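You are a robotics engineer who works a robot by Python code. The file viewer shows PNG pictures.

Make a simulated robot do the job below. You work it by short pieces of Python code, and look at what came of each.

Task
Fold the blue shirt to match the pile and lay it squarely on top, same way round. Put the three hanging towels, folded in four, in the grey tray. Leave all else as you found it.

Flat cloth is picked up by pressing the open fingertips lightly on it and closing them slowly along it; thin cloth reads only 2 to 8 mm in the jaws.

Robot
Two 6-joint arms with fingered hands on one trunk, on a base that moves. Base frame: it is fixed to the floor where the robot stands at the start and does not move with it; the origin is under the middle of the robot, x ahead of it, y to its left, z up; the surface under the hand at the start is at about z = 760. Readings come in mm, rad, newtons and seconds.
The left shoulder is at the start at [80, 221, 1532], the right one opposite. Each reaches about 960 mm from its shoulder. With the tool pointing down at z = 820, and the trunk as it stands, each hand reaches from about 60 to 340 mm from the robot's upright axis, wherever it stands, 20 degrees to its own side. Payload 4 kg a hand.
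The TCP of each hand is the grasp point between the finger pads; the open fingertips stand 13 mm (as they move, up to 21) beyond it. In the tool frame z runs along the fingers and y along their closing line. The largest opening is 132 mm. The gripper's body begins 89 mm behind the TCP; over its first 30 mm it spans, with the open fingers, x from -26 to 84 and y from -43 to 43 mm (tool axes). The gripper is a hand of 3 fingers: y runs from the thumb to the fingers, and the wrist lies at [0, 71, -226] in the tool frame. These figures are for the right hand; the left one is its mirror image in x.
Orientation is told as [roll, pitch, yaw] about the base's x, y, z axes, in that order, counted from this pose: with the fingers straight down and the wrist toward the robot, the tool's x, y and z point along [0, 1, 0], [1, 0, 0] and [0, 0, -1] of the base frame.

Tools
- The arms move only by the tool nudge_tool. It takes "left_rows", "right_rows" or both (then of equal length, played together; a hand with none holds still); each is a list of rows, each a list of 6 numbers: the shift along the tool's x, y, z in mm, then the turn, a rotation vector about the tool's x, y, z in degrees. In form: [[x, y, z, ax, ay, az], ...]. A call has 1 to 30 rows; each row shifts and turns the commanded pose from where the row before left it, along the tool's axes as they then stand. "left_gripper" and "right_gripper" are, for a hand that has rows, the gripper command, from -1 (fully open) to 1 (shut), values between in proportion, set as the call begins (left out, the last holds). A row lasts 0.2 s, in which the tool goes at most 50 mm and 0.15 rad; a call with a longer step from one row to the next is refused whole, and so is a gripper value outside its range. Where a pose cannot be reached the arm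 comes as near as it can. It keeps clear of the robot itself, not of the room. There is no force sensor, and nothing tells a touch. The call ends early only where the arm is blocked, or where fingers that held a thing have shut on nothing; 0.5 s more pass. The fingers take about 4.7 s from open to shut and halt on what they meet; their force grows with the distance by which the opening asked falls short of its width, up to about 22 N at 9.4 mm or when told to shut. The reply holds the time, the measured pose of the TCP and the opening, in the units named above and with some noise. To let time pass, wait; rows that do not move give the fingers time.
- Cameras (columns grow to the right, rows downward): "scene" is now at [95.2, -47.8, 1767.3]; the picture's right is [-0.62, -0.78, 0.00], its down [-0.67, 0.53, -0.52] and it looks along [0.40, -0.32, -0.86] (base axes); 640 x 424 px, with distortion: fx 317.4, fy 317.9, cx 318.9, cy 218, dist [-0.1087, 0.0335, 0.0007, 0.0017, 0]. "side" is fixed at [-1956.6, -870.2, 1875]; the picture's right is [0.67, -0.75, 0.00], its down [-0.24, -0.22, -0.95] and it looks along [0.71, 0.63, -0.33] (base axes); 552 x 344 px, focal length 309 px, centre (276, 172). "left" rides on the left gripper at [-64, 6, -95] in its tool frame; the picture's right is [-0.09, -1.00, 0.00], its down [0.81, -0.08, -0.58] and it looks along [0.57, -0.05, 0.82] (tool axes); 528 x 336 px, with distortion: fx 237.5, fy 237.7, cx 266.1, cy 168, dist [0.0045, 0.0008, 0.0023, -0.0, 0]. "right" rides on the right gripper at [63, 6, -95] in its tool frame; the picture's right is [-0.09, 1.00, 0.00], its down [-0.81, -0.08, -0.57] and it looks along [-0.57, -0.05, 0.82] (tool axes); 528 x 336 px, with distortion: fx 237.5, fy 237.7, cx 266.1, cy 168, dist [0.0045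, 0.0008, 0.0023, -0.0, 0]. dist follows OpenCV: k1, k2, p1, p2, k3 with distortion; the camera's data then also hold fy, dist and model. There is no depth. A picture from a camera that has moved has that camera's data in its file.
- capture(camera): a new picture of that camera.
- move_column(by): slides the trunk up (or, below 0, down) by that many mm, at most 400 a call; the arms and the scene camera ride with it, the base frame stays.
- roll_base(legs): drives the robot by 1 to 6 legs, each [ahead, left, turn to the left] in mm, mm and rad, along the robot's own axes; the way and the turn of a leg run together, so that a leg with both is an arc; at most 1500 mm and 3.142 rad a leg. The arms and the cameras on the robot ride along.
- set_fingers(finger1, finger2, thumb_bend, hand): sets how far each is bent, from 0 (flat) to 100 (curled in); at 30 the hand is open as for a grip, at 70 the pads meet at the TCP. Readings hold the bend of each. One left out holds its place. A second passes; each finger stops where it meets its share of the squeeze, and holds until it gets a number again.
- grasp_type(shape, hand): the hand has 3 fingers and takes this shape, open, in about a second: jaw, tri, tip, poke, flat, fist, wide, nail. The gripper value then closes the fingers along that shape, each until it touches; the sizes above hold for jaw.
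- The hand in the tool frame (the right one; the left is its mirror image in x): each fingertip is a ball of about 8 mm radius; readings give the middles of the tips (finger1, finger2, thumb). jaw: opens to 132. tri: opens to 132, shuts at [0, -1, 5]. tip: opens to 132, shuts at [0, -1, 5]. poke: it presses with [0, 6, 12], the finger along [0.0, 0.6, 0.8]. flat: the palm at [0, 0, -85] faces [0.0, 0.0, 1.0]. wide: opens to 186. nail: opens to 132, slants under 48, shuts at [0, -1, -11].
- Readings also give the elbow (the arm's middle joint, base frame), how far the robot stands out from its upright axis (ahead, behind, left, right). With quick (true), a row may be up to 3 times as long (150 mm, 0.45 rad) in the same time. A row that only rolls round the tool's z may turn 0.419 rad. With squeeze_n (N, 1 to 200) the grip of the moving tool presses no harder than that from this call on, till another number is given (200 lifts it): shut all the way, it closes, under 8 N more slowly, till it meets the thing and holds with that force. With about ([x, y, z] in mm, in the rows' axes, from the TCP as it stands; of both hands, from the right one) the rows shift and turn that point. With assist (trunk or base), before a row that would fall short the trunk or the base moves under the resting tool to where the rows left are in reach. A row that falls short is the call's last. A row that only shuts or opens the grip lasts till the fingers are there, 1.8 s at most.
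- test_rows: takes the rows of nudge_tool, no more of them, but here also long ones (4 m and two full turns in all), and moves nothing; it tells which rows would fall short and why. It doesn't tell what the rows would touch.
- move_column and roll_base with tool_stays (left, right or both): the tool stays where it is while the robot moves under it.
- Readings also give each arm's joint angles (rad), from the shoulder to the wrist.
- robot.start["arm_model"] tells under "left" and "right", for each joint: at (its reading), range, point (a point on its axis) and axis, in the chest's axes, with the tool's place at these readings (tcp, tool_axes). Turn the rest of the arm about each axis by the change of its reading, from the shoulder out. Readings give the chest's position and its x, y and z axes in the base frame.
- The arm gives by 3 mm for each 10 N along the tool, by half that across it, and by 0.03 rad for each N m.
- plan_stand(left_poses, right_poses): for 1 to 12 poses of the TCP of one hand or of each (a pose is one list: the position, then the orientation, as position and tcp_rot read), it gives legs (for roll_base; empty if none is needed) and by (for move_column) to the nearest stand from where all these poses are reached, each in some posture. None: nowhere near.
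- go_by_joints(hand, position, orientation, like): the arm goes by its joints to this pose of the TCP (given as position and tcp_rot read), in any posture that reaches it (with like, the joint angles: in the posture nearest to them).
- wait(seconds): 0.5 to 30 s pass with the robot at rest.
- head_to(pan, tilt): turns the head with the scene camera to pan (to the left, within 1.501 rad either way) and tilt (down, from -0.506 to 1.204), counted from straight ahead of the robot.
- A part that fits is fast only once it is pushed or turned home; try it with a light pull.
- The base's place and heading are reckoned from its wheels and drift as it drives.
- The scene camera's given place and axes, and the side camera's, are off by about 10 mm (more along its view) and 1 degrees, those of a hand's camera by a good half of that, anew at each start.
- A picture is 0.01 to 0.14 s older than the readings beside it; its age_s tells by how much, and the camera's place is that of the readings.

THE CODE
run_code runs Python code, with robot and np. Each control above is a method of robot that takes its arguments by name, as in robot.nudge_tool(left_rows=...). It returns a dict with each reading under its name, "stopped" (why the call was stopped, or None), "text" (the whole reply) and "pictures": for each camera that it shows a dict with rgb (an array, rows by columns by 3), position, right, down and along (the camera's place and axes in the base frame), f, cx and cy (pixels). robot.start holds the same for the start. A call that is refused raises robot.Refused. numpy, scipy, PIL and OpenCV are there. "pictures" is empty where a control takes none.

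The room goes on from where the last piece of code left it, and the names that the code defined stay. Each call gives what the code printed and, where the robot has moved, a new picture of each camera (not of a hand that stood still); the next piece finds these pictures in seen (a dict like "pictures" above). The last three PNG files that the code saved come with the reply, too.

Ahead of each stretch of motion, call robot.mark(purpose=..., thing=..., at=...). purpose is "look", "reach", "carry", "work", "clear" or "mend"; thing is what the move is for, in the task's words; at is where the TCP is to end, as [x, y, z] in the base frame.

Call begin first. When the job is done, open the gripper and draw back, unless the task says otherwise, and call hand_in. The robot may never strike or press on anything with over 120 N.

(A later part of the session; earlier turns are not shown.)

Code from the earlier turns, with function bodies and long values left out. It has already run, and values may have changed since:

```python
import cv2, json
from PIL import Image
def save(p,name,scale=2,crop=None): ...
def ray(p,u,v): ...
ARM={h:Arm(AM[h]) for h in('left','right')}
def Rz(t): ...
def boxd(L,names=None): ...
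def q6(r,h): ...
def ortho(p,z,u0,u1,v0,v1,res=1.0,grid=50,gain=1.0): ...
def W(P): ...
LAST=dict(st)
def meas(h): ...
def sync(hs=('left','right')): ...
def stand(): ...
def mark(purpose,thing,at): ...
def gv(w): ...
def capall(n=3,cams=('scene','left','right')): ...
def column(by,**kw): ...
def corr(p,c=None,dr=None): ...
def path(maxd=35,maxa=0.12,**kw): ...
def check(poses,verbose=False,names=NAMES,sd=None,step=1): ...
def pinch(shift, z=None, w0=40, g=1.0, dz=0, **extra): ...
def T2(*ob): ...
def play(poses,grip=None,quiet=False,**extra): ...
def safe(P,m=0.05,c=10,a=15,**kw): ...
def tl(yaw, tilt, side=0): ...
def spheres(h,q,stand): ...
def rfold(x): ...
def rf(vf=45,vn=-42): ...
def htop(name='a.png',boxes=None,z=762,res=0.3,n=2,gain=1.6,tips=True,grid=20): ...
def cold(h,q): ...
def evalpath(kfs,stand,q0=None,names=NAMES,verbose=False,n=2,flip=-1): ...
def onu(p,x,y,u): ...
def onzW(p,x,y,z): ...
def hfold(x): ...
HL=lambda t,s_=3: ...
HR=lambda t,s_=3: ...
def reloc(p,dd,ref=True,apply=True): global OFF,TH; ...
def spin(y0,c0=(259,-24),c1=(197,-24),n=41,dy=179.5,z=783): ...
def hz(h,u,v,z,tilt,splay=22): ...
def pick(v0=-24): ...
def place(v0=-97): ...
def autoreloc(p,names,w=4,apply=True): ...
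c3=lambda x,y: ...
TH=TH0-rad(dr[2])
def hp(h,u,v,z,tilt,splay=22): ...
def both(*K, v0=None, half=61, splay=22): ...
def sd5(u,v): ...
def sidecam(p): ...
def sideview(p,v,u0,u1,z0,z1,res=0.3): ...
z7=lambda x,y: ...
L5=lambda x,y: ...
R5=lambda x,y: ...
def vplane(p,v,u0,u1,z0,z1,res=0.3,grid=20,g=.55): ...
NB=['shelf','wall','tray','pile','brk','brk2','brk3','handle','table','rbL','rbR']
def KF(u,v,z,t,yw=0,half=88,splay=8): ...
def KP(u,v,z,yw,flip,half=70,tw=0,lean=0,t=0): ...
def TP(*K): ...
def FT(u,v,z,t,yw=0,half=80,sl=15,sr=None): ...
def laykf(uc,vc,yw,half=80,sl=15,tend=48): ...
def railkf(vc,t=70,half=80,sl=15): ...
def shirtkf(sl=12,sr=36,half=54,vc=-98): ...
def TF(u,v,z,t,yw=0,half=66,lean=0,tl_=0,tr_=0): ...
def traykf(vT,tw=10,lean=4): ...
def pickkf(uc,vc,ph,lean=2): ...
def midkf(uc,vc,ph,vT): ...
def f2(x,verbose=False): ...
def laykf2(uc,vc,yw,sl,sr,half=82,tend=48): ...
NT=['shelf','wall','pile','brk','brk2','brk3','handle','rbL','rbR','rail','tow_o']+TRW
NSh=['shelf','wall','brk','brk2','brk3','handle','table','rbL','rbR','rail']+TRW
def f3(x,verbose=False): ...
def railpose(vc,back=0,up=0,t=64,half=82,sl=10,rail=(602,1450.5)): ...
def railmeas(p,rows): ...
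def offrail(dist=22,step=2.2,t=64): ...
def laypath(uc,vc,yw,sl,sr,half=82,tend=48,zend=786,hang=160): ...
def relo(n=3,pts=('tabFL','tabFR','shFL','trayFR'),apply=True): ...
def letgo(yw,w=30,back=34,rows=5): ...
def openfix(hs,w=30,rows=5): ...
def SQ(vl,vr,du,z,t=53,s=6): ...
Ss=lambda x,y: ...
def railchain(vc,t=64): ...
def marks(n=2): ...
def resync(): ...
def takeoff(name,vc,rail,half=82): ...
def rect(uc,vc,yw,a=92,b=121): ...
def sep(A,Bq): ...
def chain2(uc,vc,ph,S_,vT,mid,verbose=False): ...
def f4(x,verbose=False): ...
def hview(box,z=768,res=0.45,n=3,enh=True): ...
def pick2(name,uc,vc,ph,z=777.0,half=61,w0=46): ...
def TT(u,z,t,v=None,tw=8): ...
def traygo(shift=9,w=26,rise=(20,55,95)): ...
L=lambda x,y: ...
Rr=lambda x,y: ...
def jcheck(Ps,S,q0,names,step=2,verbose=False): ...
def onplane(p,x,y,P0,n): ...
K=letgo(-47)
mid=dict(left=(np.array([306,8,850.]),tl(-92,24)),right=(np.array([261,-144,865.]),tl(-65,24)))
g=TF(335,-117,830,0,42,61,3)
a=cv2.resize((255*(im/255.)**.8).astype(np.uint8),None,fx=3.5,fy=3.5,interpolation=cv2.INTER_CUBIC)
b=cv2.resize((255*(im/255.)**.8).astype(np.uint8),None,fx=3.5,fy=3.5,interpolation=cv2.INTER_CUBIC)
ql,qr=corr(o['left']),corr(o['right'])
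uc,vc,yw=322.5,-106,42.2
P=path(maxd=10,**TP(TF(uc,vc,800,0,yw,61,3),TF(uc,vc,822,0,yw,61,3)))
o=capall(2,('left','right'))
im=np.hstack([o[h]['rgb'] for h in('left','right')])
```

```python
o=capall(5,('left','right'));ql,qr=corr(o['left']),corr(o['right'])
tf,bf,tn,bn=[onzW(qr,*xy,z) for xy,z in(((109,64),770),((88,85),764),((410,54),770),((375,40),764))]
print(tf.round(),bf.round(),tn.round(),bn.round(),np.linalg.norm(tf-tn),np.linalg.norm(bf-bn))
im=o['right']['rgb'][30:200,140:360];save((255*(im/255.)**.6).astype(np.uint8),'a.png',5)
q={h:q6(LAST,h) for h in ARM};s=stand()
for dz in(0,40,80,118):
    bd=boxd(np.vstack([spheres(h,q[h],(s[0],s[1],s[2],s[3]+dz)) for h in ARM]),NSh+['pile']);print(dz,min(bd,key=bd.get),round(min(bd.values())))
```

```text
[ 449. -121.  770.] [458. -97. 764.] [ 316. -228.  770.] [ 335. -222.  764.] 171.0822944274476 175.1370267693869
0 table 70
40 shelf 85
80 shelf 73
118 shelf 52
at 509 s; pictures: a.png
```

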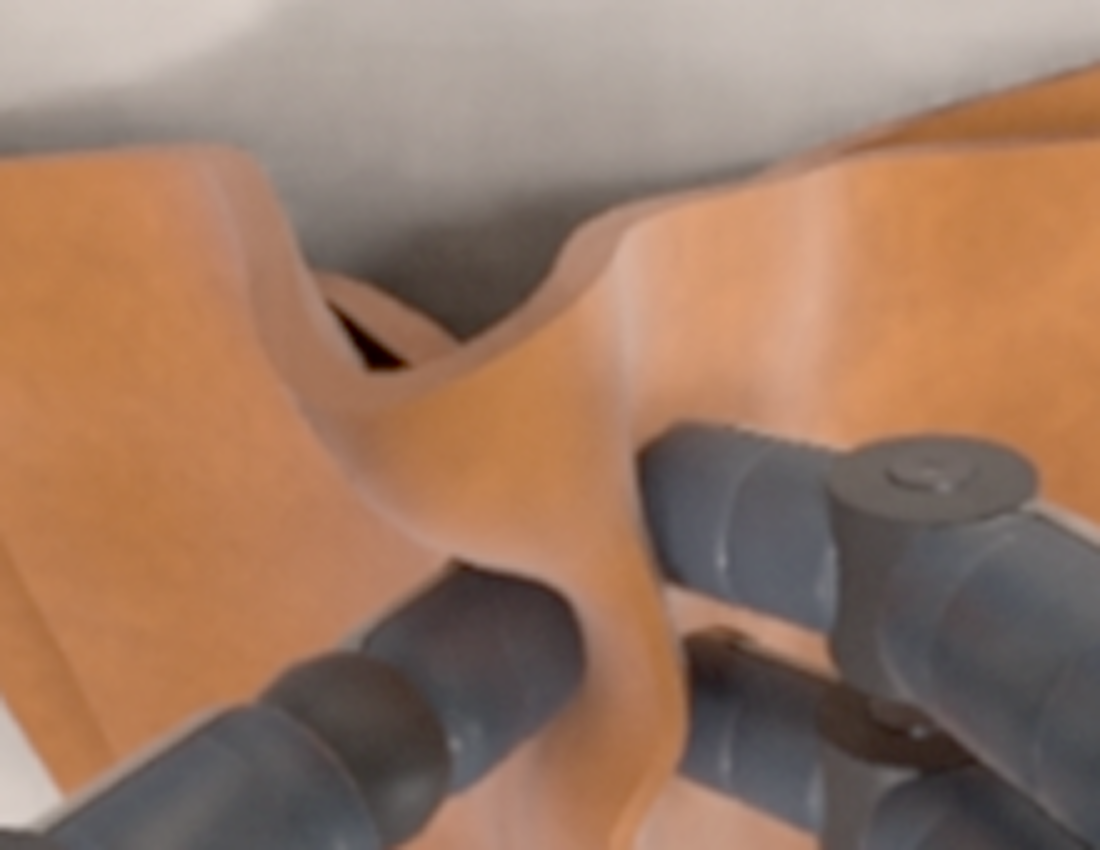

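```python
mark('carry','orange towel',(556,-372,1168))
column(118)
o=capall(2,('left','right'))
im=np.hstack([o[h]['rgb'] for h in('left','right')]);save((255*(im/255.)**.8).astype(np.uint8),'a.png',1.5)
p=marks()
```

```text
left [281.2 -61.3 938.7] err [0. 0. 0.] rot 0.0 w 7.7 q [-0.68 -0.21  1.75 -0.69 -1.41 -1.63]
right [ 361.9 -151.   939.8] err [0. 0. 0.] rot 0.0 w 4.6 q [-0.42 -0.04  1.6   0.3  -0.91  2.73]
t 510.7 stand [ -92.3 -129.6   -0.2 1586.9]
at 512 s; pictures: scene, right, left, side, a.png, s.png
```

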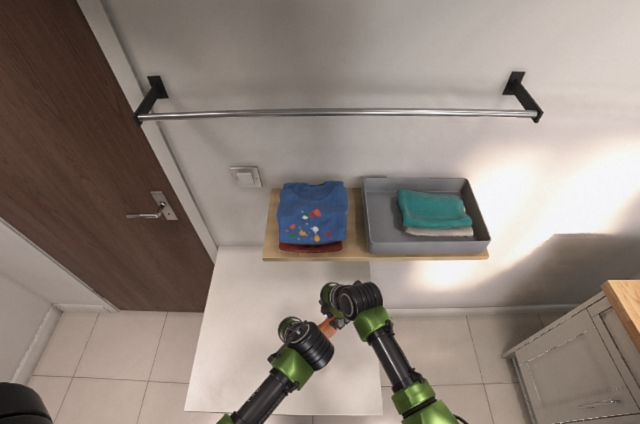

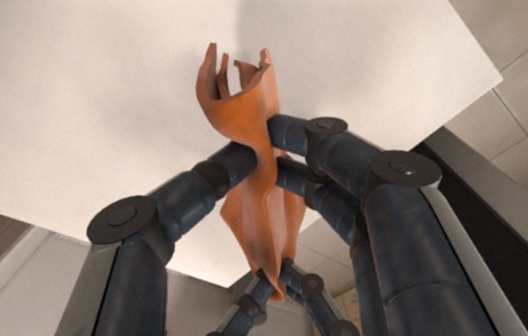

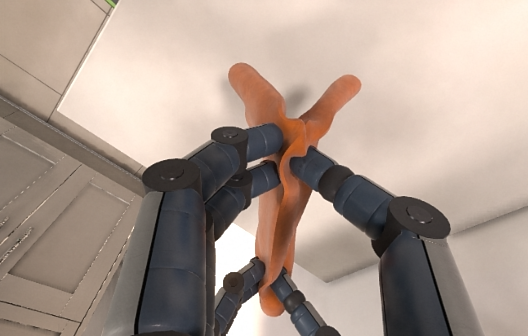

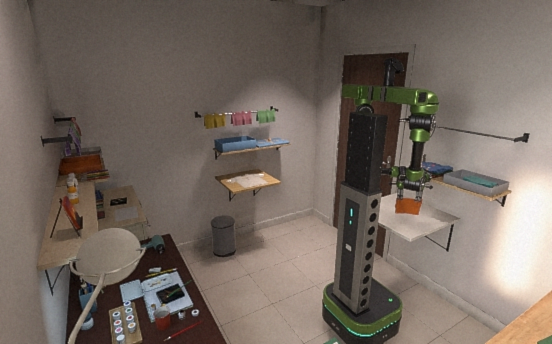

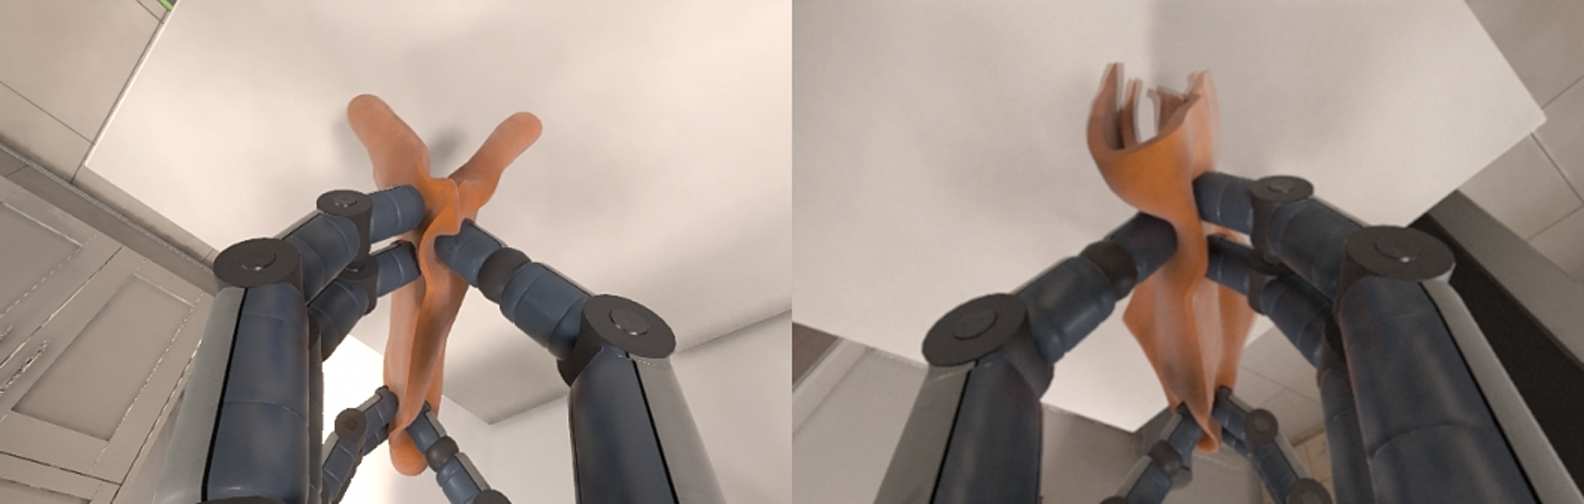

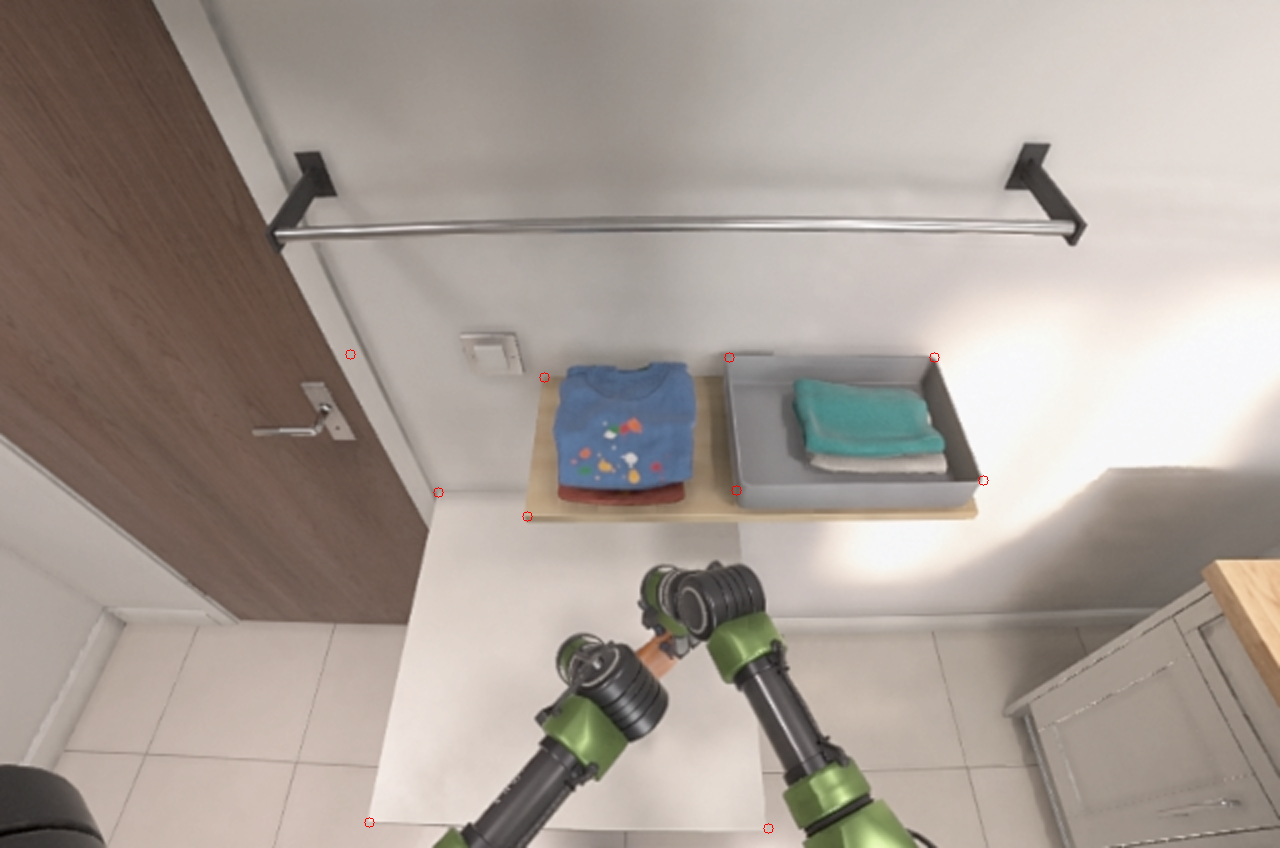

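```python
q=corr(p)
Image.fromarray((255*(ortho(q,1143,460,740,-600,-220,0.4,50,1.0)/255.)**.75).astype(np.uint8)).save('a.png')
vT=-430
NT2=[n for n in NT if n!='tow_o']
K1=[TF(322,-180,1020,8,34,61,4,2,2),TF(350,-320,1205,25,18,61,5,8,8),TF(440,vT+10,1312,42,2,61,5,10,10),TF(590,vT,1307,48,0,61,5,8,8)]
P=path(maxd=30,**TP(*K1));check(P,names=NT2,verbose=True,step=2)
K2=[TT(645,1287,50),TT(672,1274,50),TT(662,1255,48),TT(630,1221,43),TT(590,1188,35),TT(552,1166,29)]
print(evalpath(K2,stand(),q0=dict(evalpath.Q),names=NT2,verbose=True,n=1))
```

```text
l [282 -79 958] [-0.8 -0.2  1.8 -0.7 -1.5 -1.6] m0.55 pile 153 | r [ 358 -173  958] [-0.4 -0.1  1.7  0.3 -0.9  2.7] m0.31 shelf 53 | aa 33
l [ 286 -114 1000] [-0.9 -0.1  1.8 -0.8 -1.6 -1.7] m0.45 shelf 151 | r [ 356 -212 1000] [-0.2 -0.2  1.9  0.4 -1.   2.6] m0.37 shelf 62 | aa 38
l [ 291 -147 1043] [-0.9 -0.1  1.9 -0.9 -1.6 -1.7] m0.37 pile 143 | r [ 357 -251 1043] [-0.1 -0.2  2.   0.5 -1.   2.6] m0.44 shelf 77 | aa 40
l [ 299 -179 1089] [-1.  -0.   1.9 -1.  -1.7 -1.8] m0.32 pile 137 | r [ 359 -286 1089] [ 0.  -0.3  2.2  0.6 -1.1  2.5] m0.41 shelf 84 | aa 35
l [ 309 -210 1135] [-1.1  0.1  1.9 -1.  -1.7 -1.8] m0.29 pile 129 | r [ 361 -321 1134] [ 0.2 -0.3  2.3  0.7 -1.2  2.5] m0.30 trF 90 | aa 31
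l [ 322 -242 1180] [-1.1  0.2  1.9 -1.1 -1.7 -1.9] m0.28 pile 134 | r [ 366 -357 1180] [ 0.3 -0.2  2.3  0.8 -1.3  2.5] m0.22 trF 108 | aa 29
l [ 340 -276 1222] [-1.1  0.3  1.9 -1.1 -1.7 -2. ] m0.33 pile 155 | r [ 373 -394 1222] [ 0.4 -0.2  2.4  0.8 -1.3  2.5] m0.17 trF 134 | aa 30
l [ 365 -310 1262] [-1.1  0.4  1.8 -1.2 -1.6 -2. ] m0.41 trF 172 | r [ 388 -429 1262] [ 0.5 -0.1  2.4  0.9 -1.4  2.5] m0.15 trF 156 | aa 33
l [ 399 -341 1296] [-1.1  0.5  1.7 -1.2 -1.5 -2.1] m0.53 trF 175 | r [ 412 -463 1296] [ 0.6 -0.   2.4  0.9 -1.3  2.5] m0.17 trF 167 | aa 38
l [ 449 -361 1312] [-1.   0.5  1.6 -1.2 -1.3 -2.1] m0.72 rail 158 | r [ 451 -482 1312] [ 0.6  0.   2.3  0.9 -1.2  2.5] m0.24 rail 156 | aa 39
l [ 506 -366 1311] [-1.   0.6  1.5 -1.2 -1.1 -2. ] m0.86 rail 114 | r [ 504 -488 1311] [ 0.5  0.1  2.2  0.8 -1.   2.5] m0.37 rail 115 | aa 40
l [ 563 -369 1309] [-0.9  0.6  1.3 -1.2 -1.  -1.9] m0.98 rail 77 | r [ 561 -491 1309] [ 0.4  0.2  2.   0.8 -0.9  2.5] m0.51 rail 78 | aa 41
l [ 590 -369 1307] [-0.9  0.7  1.3 -1.2 -1.  -1.9] m0.93 rail 60 | r [ 590 -491 1307] [ 0.4  0.3  1.9  0.8 -0.8  2.5] m0.52 rail 60 | aa 42
rows 24 margin 0.15 clear 53 armarm 29 jump 0.19
l [ 645 -369 1287] [-0.8  0.8  1.  -1.4 -0.8 -1.7] m0.67 rail 52 | r [ 645 -491 1287] [ 0.4  0.3  1.7  0.9 -0.7  2.4] m0.65 rail 52 | aa 48
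l [ 672 -369 1274] [-0.8  0.9  0.8 -1.5 -0.8 -1.6] m0.49 wall 42 | r [ 672 -491 1274] [ 0.3  0.4  1.6  0.9 -0.7  2.3] m0.72 wall 42 | aa 51
l [ 662 -369 1255] [-0.8  0.8  0.8 -1.4 -0.8 -1.6] m0.49 wall 50 | r [ 662 -491 1255] [ 0.3  0.4  1.6  0.9 -0.7  2.3] m0.71 wall 51 | aa 51
l [ 630 -369 1221] [-0.8  0.8  0.9 -1.3 -0.8 -1.7] m0.57 wall 79 | r [ 630 -491 1221] [ 0.4  0.3  1.7  0.8 -0.7  2.3] m0.66 trR 76 | aa 48
l [ 590 -369 1188] [-0.8  0.7  1.  -1.1 -0.9 -1.8] m0.67 trF 58 | r [ 590 -491 1188] [ 0.4  0.2  1.7  0.7 -0.8  2.4] m0.56 trR 56 | aa 45
l [ 552 -369 1166] [-0.8  0.6  1.1 -1.  -1.  -1.9] m0.75 trF 20 | r [ 552 -491 1166] [ 0.4  0.2  1.8  0.7 -1.   2.5] m0.51 trF 19 | aa 42
(np.float64(0.48607260198890306), np.float64(19.481387062236273), np.float64(42.440449058865056), np.float64(0.2624532893668752))
at 512 s; pictures: a.png
```

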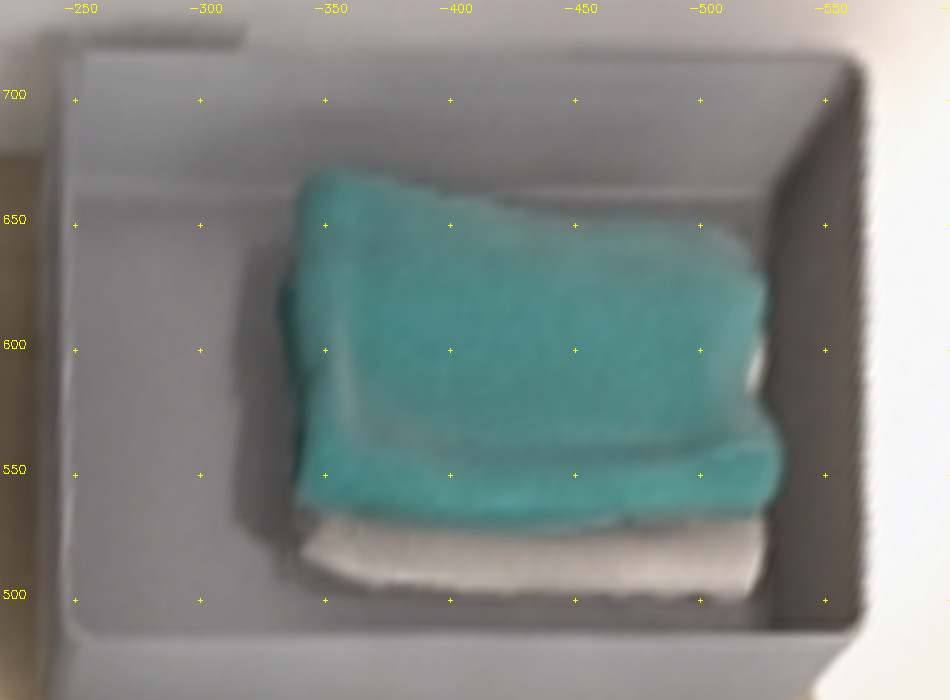

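```python
vT=-433
K1=[TF(322,-180,1020,8,34,61,4,2,2),TF(350,-320,1205,25,18,61,5,8,8),TF(440,vT+10,1312,42,2,61,5,10,10),TF(600,vT,1303,50,0,61,5,8,8)]
P=path(maxd=28,**TP(*K1));safe(P,names=NT2);play(P)
o=capall(3,('left','right','scene'))
im=np.hstack([o[h]['rgb'] for h in('left','right')]);save((255*(im/255.)**.8).astype(np.uint8),'a.png',1.5)
Image.fromarray(np.hstack([vplane(corr(o['left']),vT+88,520,740,1090,1340,res=0.35),vplane(corr(o['right']),vT-88,520,740,1090,1340,res=0.35)])).save('b.png')
```

```text
rows 26 margin 0.15 clear 53 armarm 29 jump 0.10
left [ 597.7 -375.6 1302.2] err [-2.3 -3.6 -0.8] rot 0.4 w 7.5 q [-0.85  0.67  1.25 -1.29 -0.93 -1.85]
right [ 600.5 -496.3 1302.2] err [ 0.5 -2.3 -0.8] rot 0.7 w 4.8 q [ 0.41  0.25  1.92  0.86 -0.81  2.42]
t 518.3 stand [ -90.  -132.4   -0.3 1586.9]
at 519 s; pictures: scene, right, left, side, a.png, b.png
```

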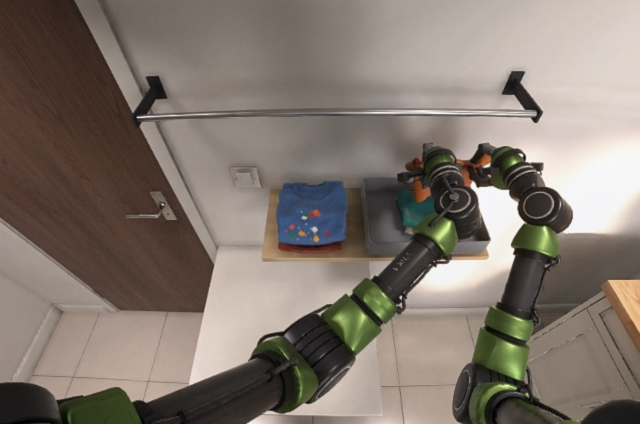

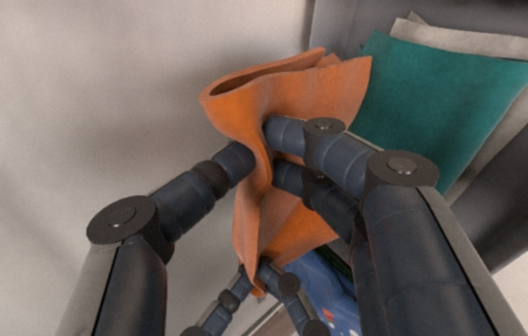

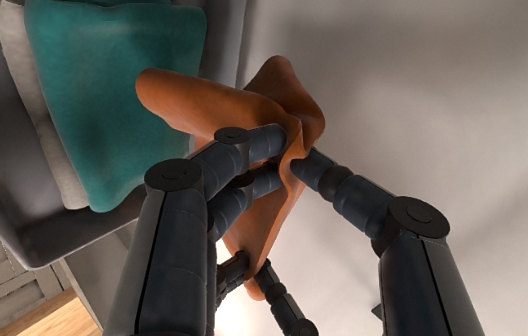

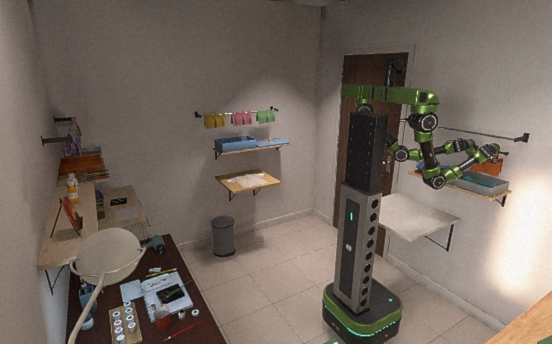

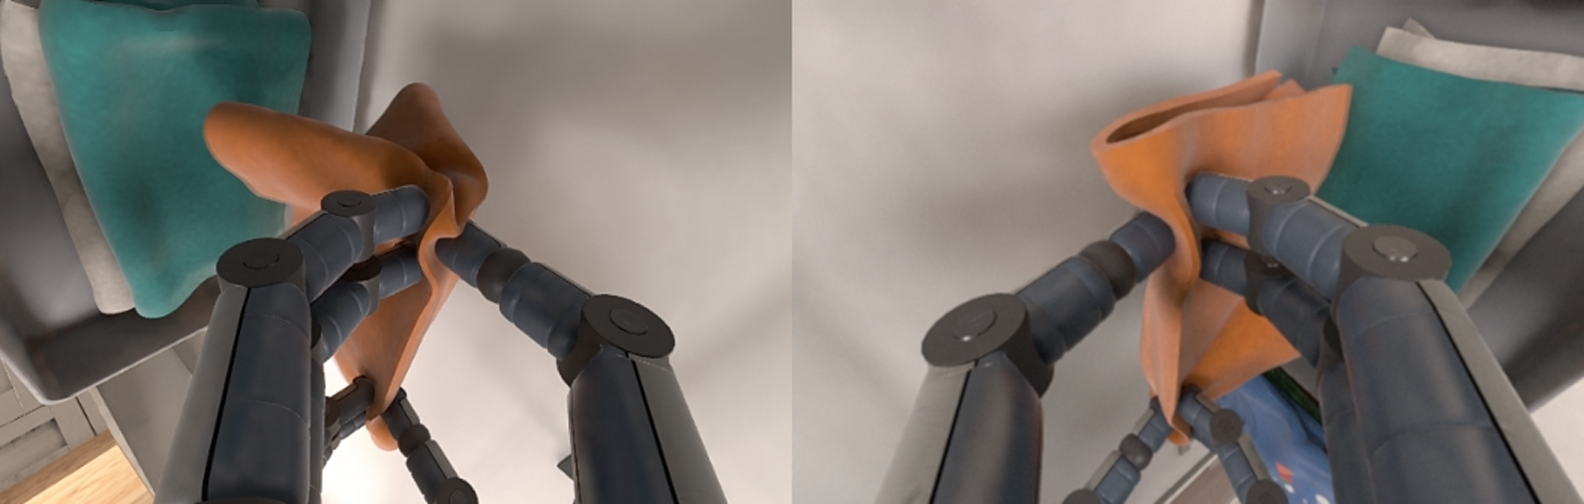

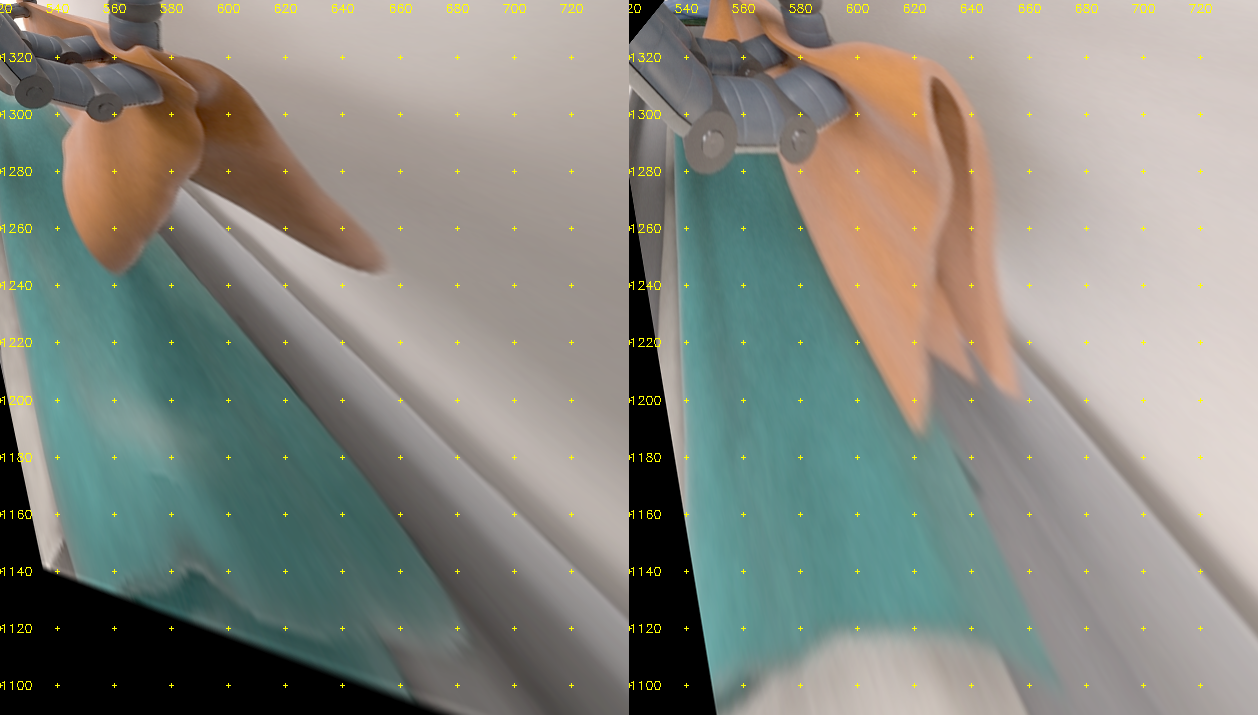

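```python
sync()
K=[TT(645,1290,56),TT(678,1274,60)]
P=path(maxd=16,**TP(*K));safe(P,names=NT2);play(P)
o=capall(3,('left','right'))
im=np.hstack([o[h]['rgb'] for h in('left','right')]);save((255*(im/255.)**.7).astype(np.uint8),'a.png',1.5)
print(W(corr(o['left'])['position']))
```

```text
rows 6 margin 0.41 clear 43 armarm 48 jump 0.14
left [ 678.6 -373.4 1274.4] err [ 0.6 -1.4  0.4] rot 0.5 w 7.5 q [-0.77  0.81  0.78 -1.79 -0.81 -1.27]
right [ 677.9 -494.6 1273.8] err [-0.1 -0.6 -0.2] rot 0.6 w 4.6 q [ 0.34  0.33  1.6   1.29 -0.51  1.91]
t 521.5 stand [ -89.6 -132.4   -0.3 1586.9]
[ 581.83 -298.89 1303.42]
at 522 s; pictures: scene, right, left, side, a.png
```

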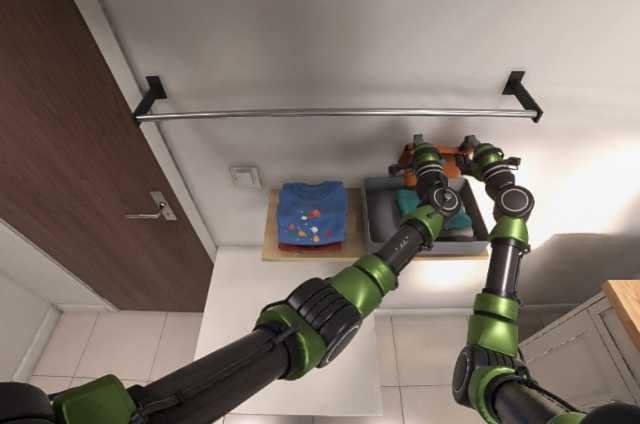

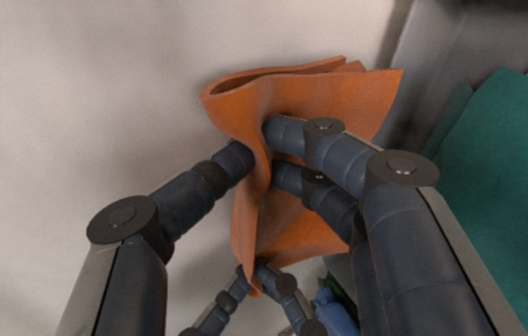

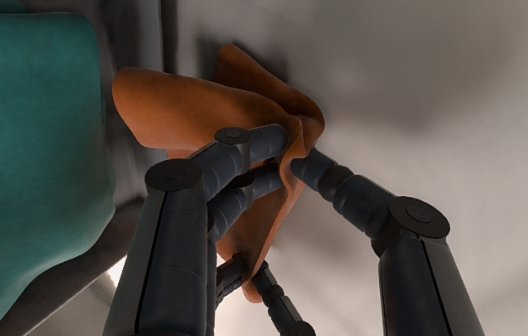

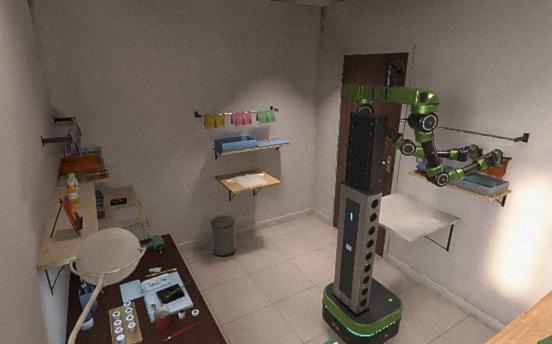

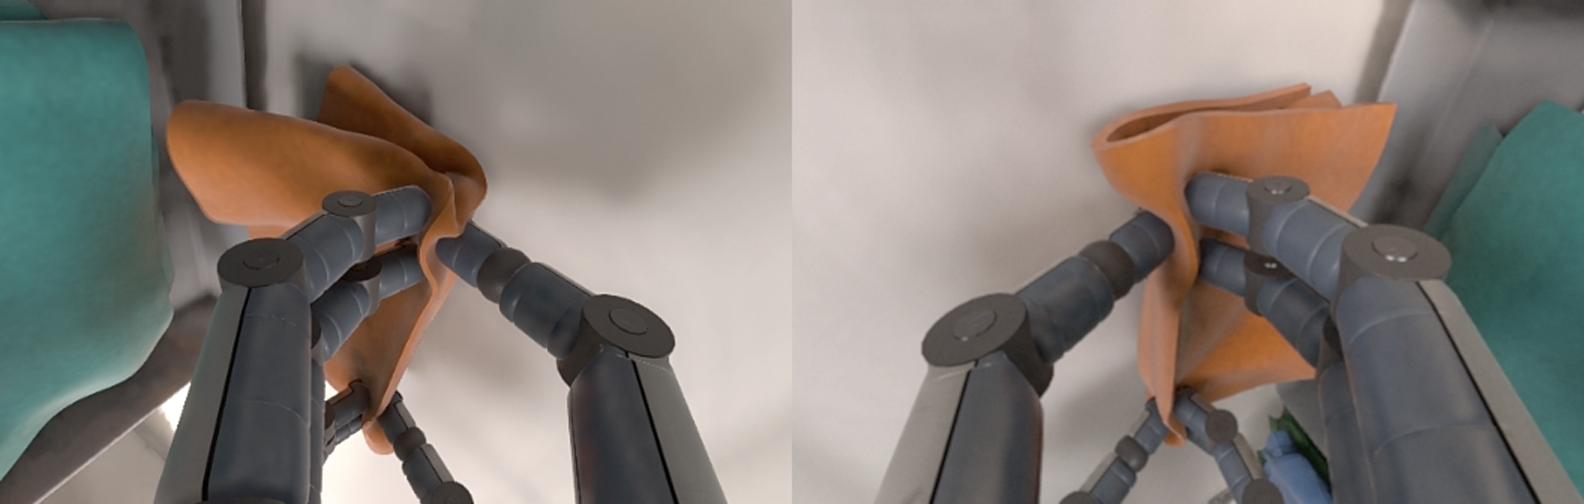

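```python
ql,qr=corr(o['left']),corr(o['right'])
def along(p,x,y,P0,L):
    o_,dd=ray(p,x,y);o_=W(o_);dd=dd@Rz(TH);dd/=np.linalg.norm(dd);t=np.arange(20,400,.5);Q=o_+t[:,None]*dd;d=np.linalg.norm(Q-P0,axis=1)
    i0=np.argmin(d);i=i0+np.argmin(np.abs(d[i0:]-L));return Q[i].round()
F=meas('left')[0]+np.array([0,22,0])
for L in(105,115,125): print(L,along(ql,113,84,F,L),along(ql,140,147,F,L+3),along(ql,228,44,F,L))
F=meas('right')[0]+np.array([15,-22,8])
for L in(115,125,135): print(L,along(qr,403,69,F,L),along(qr,343,56,F,L))
# teal far edge
for z in(1120,1130,1140): print(z,onzW(ql,95,25,z).round(),onzW(ql,103,110,z).round(),onzW(ql,114,210,z).round(),onzW(qr,502,67,z).round(),onzW(qr,440,150,z).round())
```

```text
105 [ 657. -366. 1173.] [ 661. -406. 1183.] [ 738. -348. 1188.]
115 [ 663. -371. 1162.] [ 666. -413. 1175.] [ 747. -350. 1182.]
125 [ 669. -377. 1152.] [ 671. -420. 1167.] [ 755. -353. 1176.]
115 [ 691. -520. 1167.] [ 735. -517. 1175.]
125 [ 697. -517. 1157.] [ 742. -514. 1167.]
135 [ 702. -514. 1147.] [ 749. -512. 1159.]
1120 [ 684. -352. 1120.] [ 676. -412. 1120.] [ 663. -525. 1120.] [ 659. -525. 1120.] [ 663. -460. 1120.]
1130 [ 678. -349. 1130.] [ 671. -406. 1130.] [ 658. -513. 1130.] [ 656. -527. 1130.] [ 660. -465. 1130.]
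1140 [ 673. -346. 1140.] [ 666. -400. 1140.] [ 654. -501. 1140.] [ 653. -529. 1140.] [ 657. -471. 1140.]
at 522 s; pictures: none, as the robot has not moved
```

```python
K=[TT(673,1257,60),TT(654,1243,58),TT(622,1225,52)]
P=path(maxd=11,**TP(*K));safe(P,names=NT2);play(P)
o=capall(3,('left','right'))
im=np.hstack([o[h]['rgb'] for h in('left','right')]);save((255*(im/255.)**.7).astype(np.uint8),'a.png',1.5)
Image.fromarray(np.hstack([vplane(corr(o['left']),vT+75,520,740,1090,1270,res=0.35),vplane(corr(o['right']),vT-85,520,740,1090,1270,res=0.35)])).save('b.png')
```

```text
rows 8 margin 0.38 clear 45 armarm 54 jump 0.07
left [ 623.4 -372.6 1225.1] err [ 1.4 -0.6  0.1] rot 0.5 w 7.5 q [-0.82  0.68  0.96 -1.55 -0.85 -1.48]
right [ 623. -494. 1225.] err [1. 0. 0.] rot 0.4 w 4.6 q [ 0.38  0.21  1.71  1.12 -0.61  2.07]
t 524.0 stand [ -90.1 -132.3   -0.2 1586.9]
at 524 s; pictures: scene, right, left, side, a.png, b.png
```

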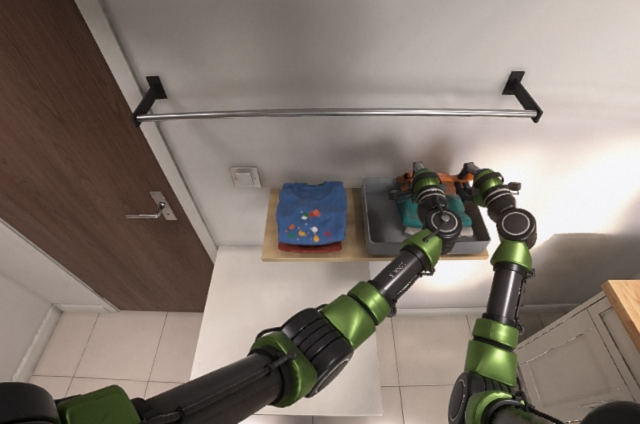

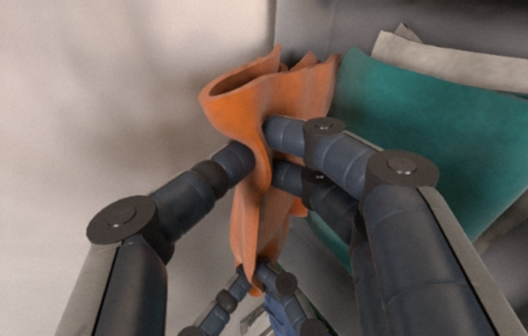

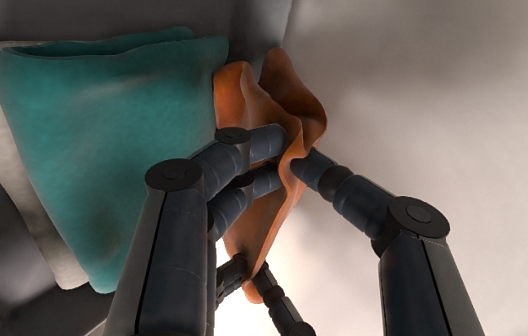

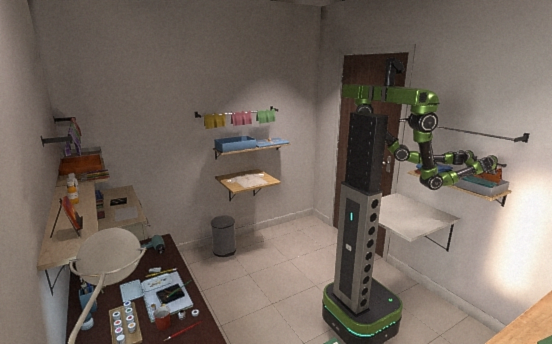

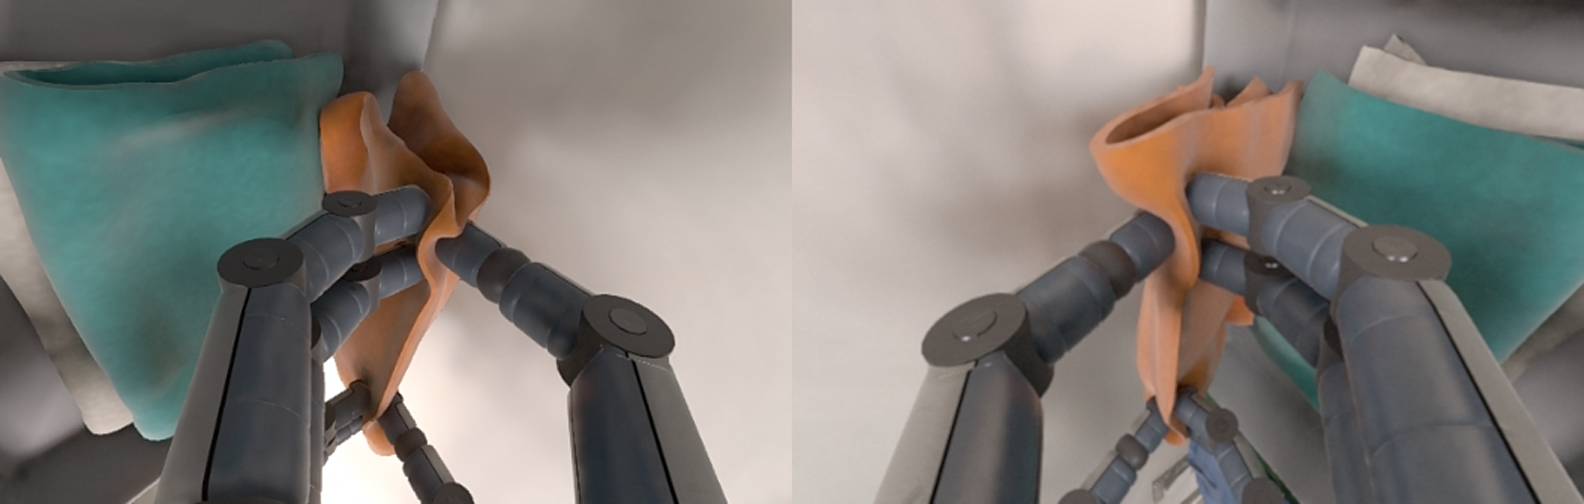

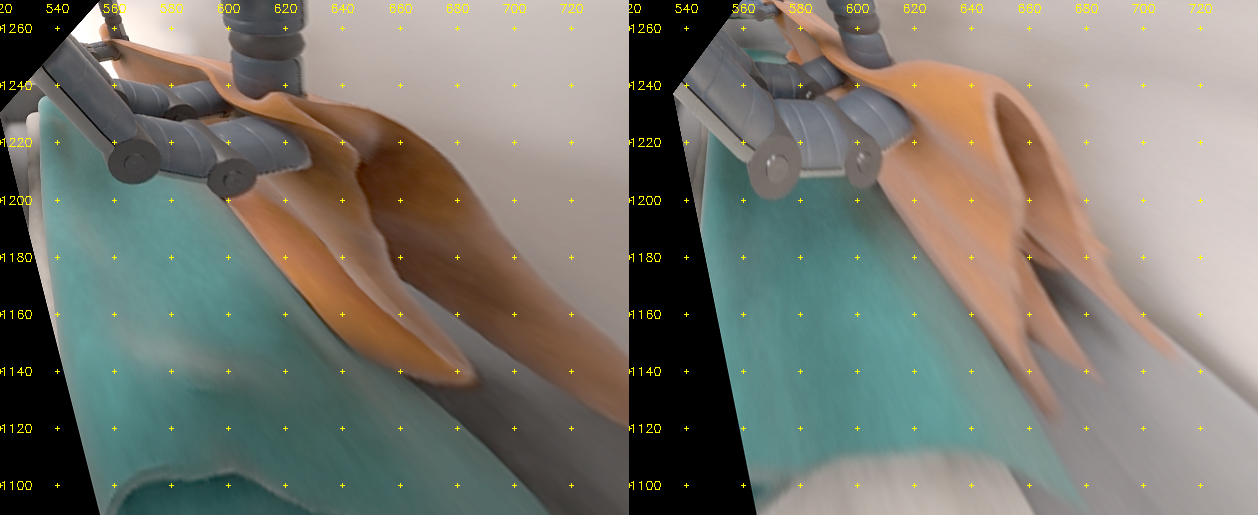

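```python
o=capall(6,('left','right','scene'))
a=cv2.resize((255*(o['left']['rgb'][20:180,180:340]/255.)**.55).astype(np.uint8),None,fx=5,fy=5,interpolation=cv2.INTER_CUBIC)
b=cv2.resize((255*(o['right']['rgb'][160:320,220:380]/255.)**.6).astype(np.uint8),None,fx=5,fy=5,interpolation=cv2.INTER_CUBIC)
Image.fromarray(np.hstack([a,b])).save('a.png')
save((255*(o['scene']['rgb'][150:260,360:520]/255.)**.6).astype(np.uint8),'b.png',7)
```

```text
at 524 s; pictures: a.png, b.png
```

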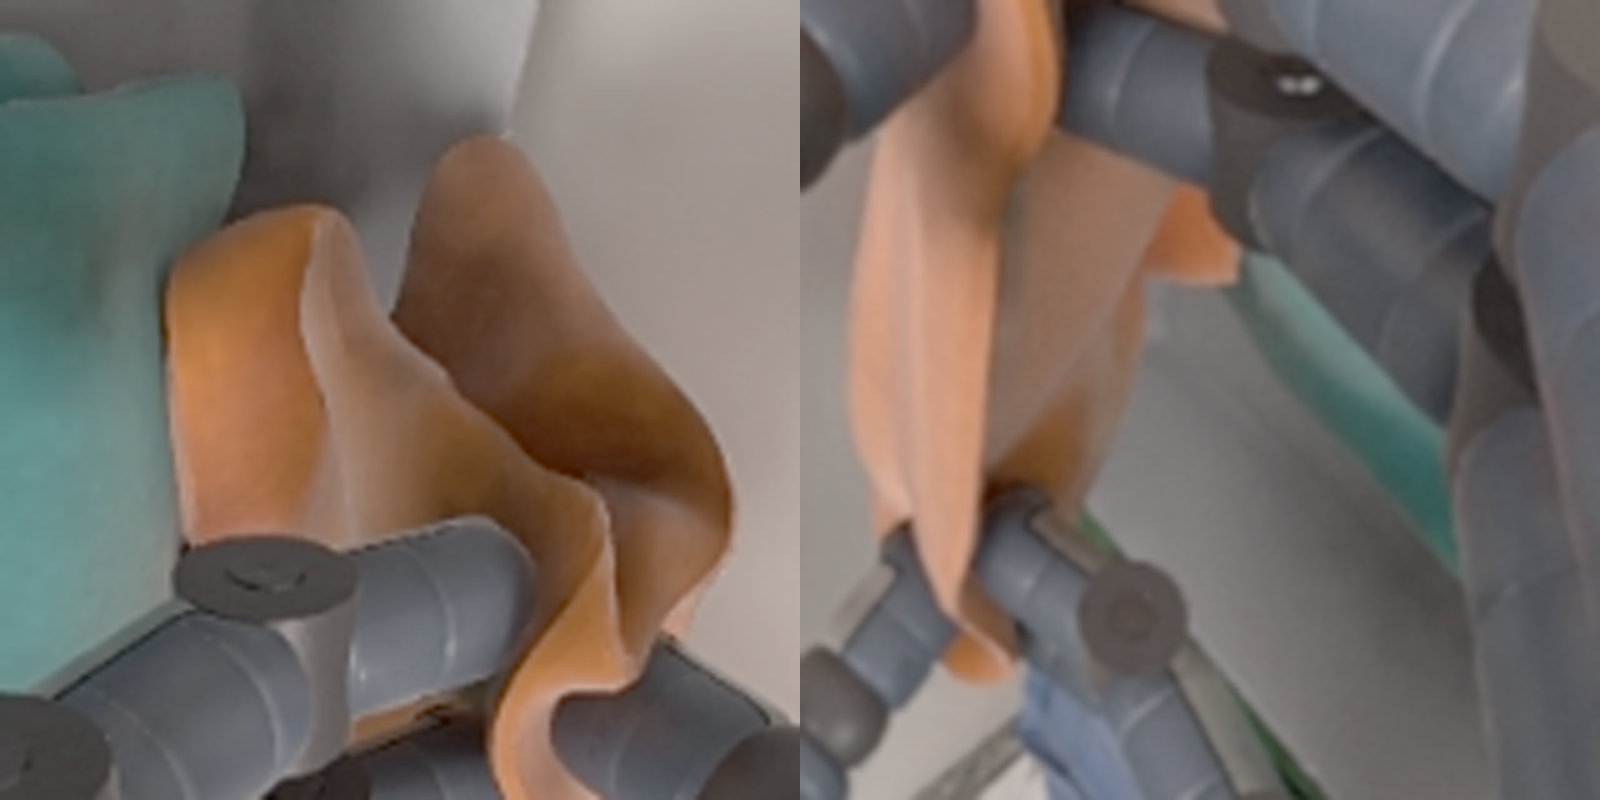

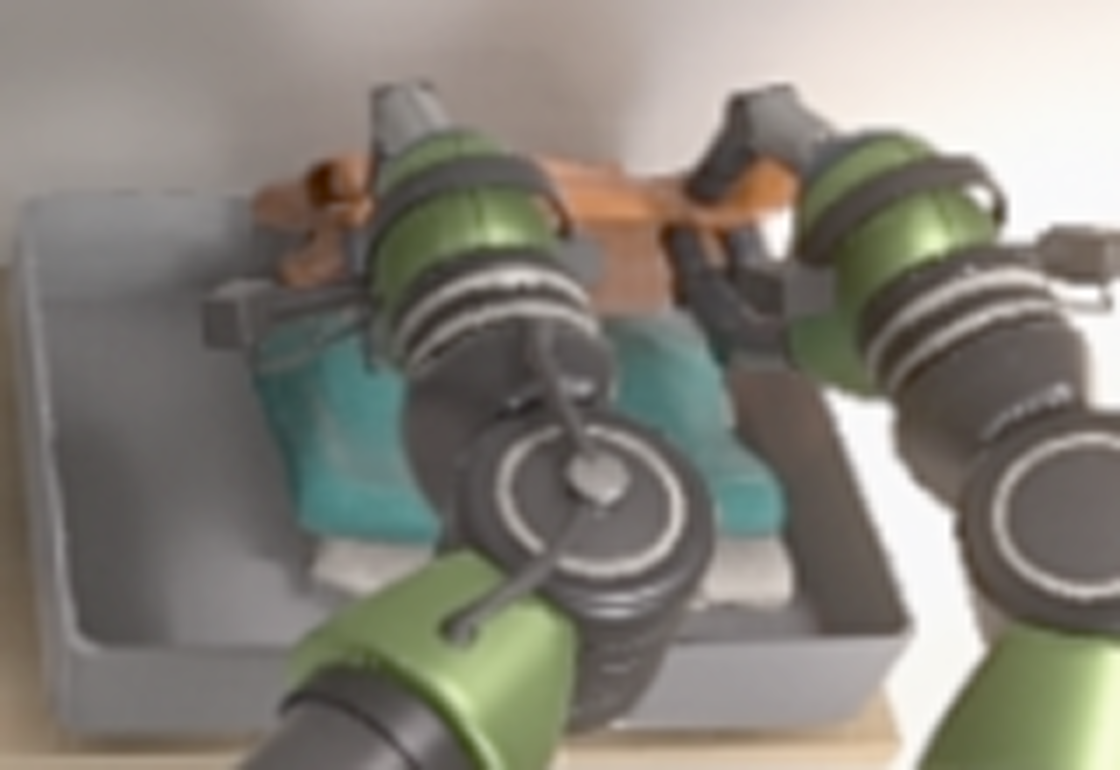

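```python
K=[TT(600,1226,50),TT(578,1222,46)]
P=path(maxd=10,**TP(*K));safe(P,names=NT2);play(P)
def tv():
    o=capall(4,('left','right'))
    im=np.hstack([o['left']['rgb'][0:260,100:380],o['right']['rgb'][0:260,150:430]]);save((255*(im/255.)**.6).astype(np.uint8),'a.png',2.8)
    Image.fromarray(np.hstack([vplane(corr(o['left']),vT+75,520,740,1090,1270,res=0.35),vplane(corr(o['right']),vT-85,520,740,1090,1270,res=0.35)])).save('b.png');return o
o=tv()
```

```text
rows 5 margin 0.66 clear 68 armarm 49 jump 0.05
left [ 579.4 -372.2 1222.2] err [ 1.4 -0.2  0.2] rot 0.5 w 7.3 q [-0.87  0.61  1.16 -1.33 -0.93 -1.71]
right [ 578.7 -493.7 1221.6] err [ 0.7  0.3 -0.4] rot 0.6 w 4.4 q [ 0.41  0.14  1.86  0.92 -0.73  2.29]
t 525.5 stand [ -90.8 -132.1   -0.2 1586.9]
at 525 s; pictures: scene, right, left, side, a.png, b.png
```

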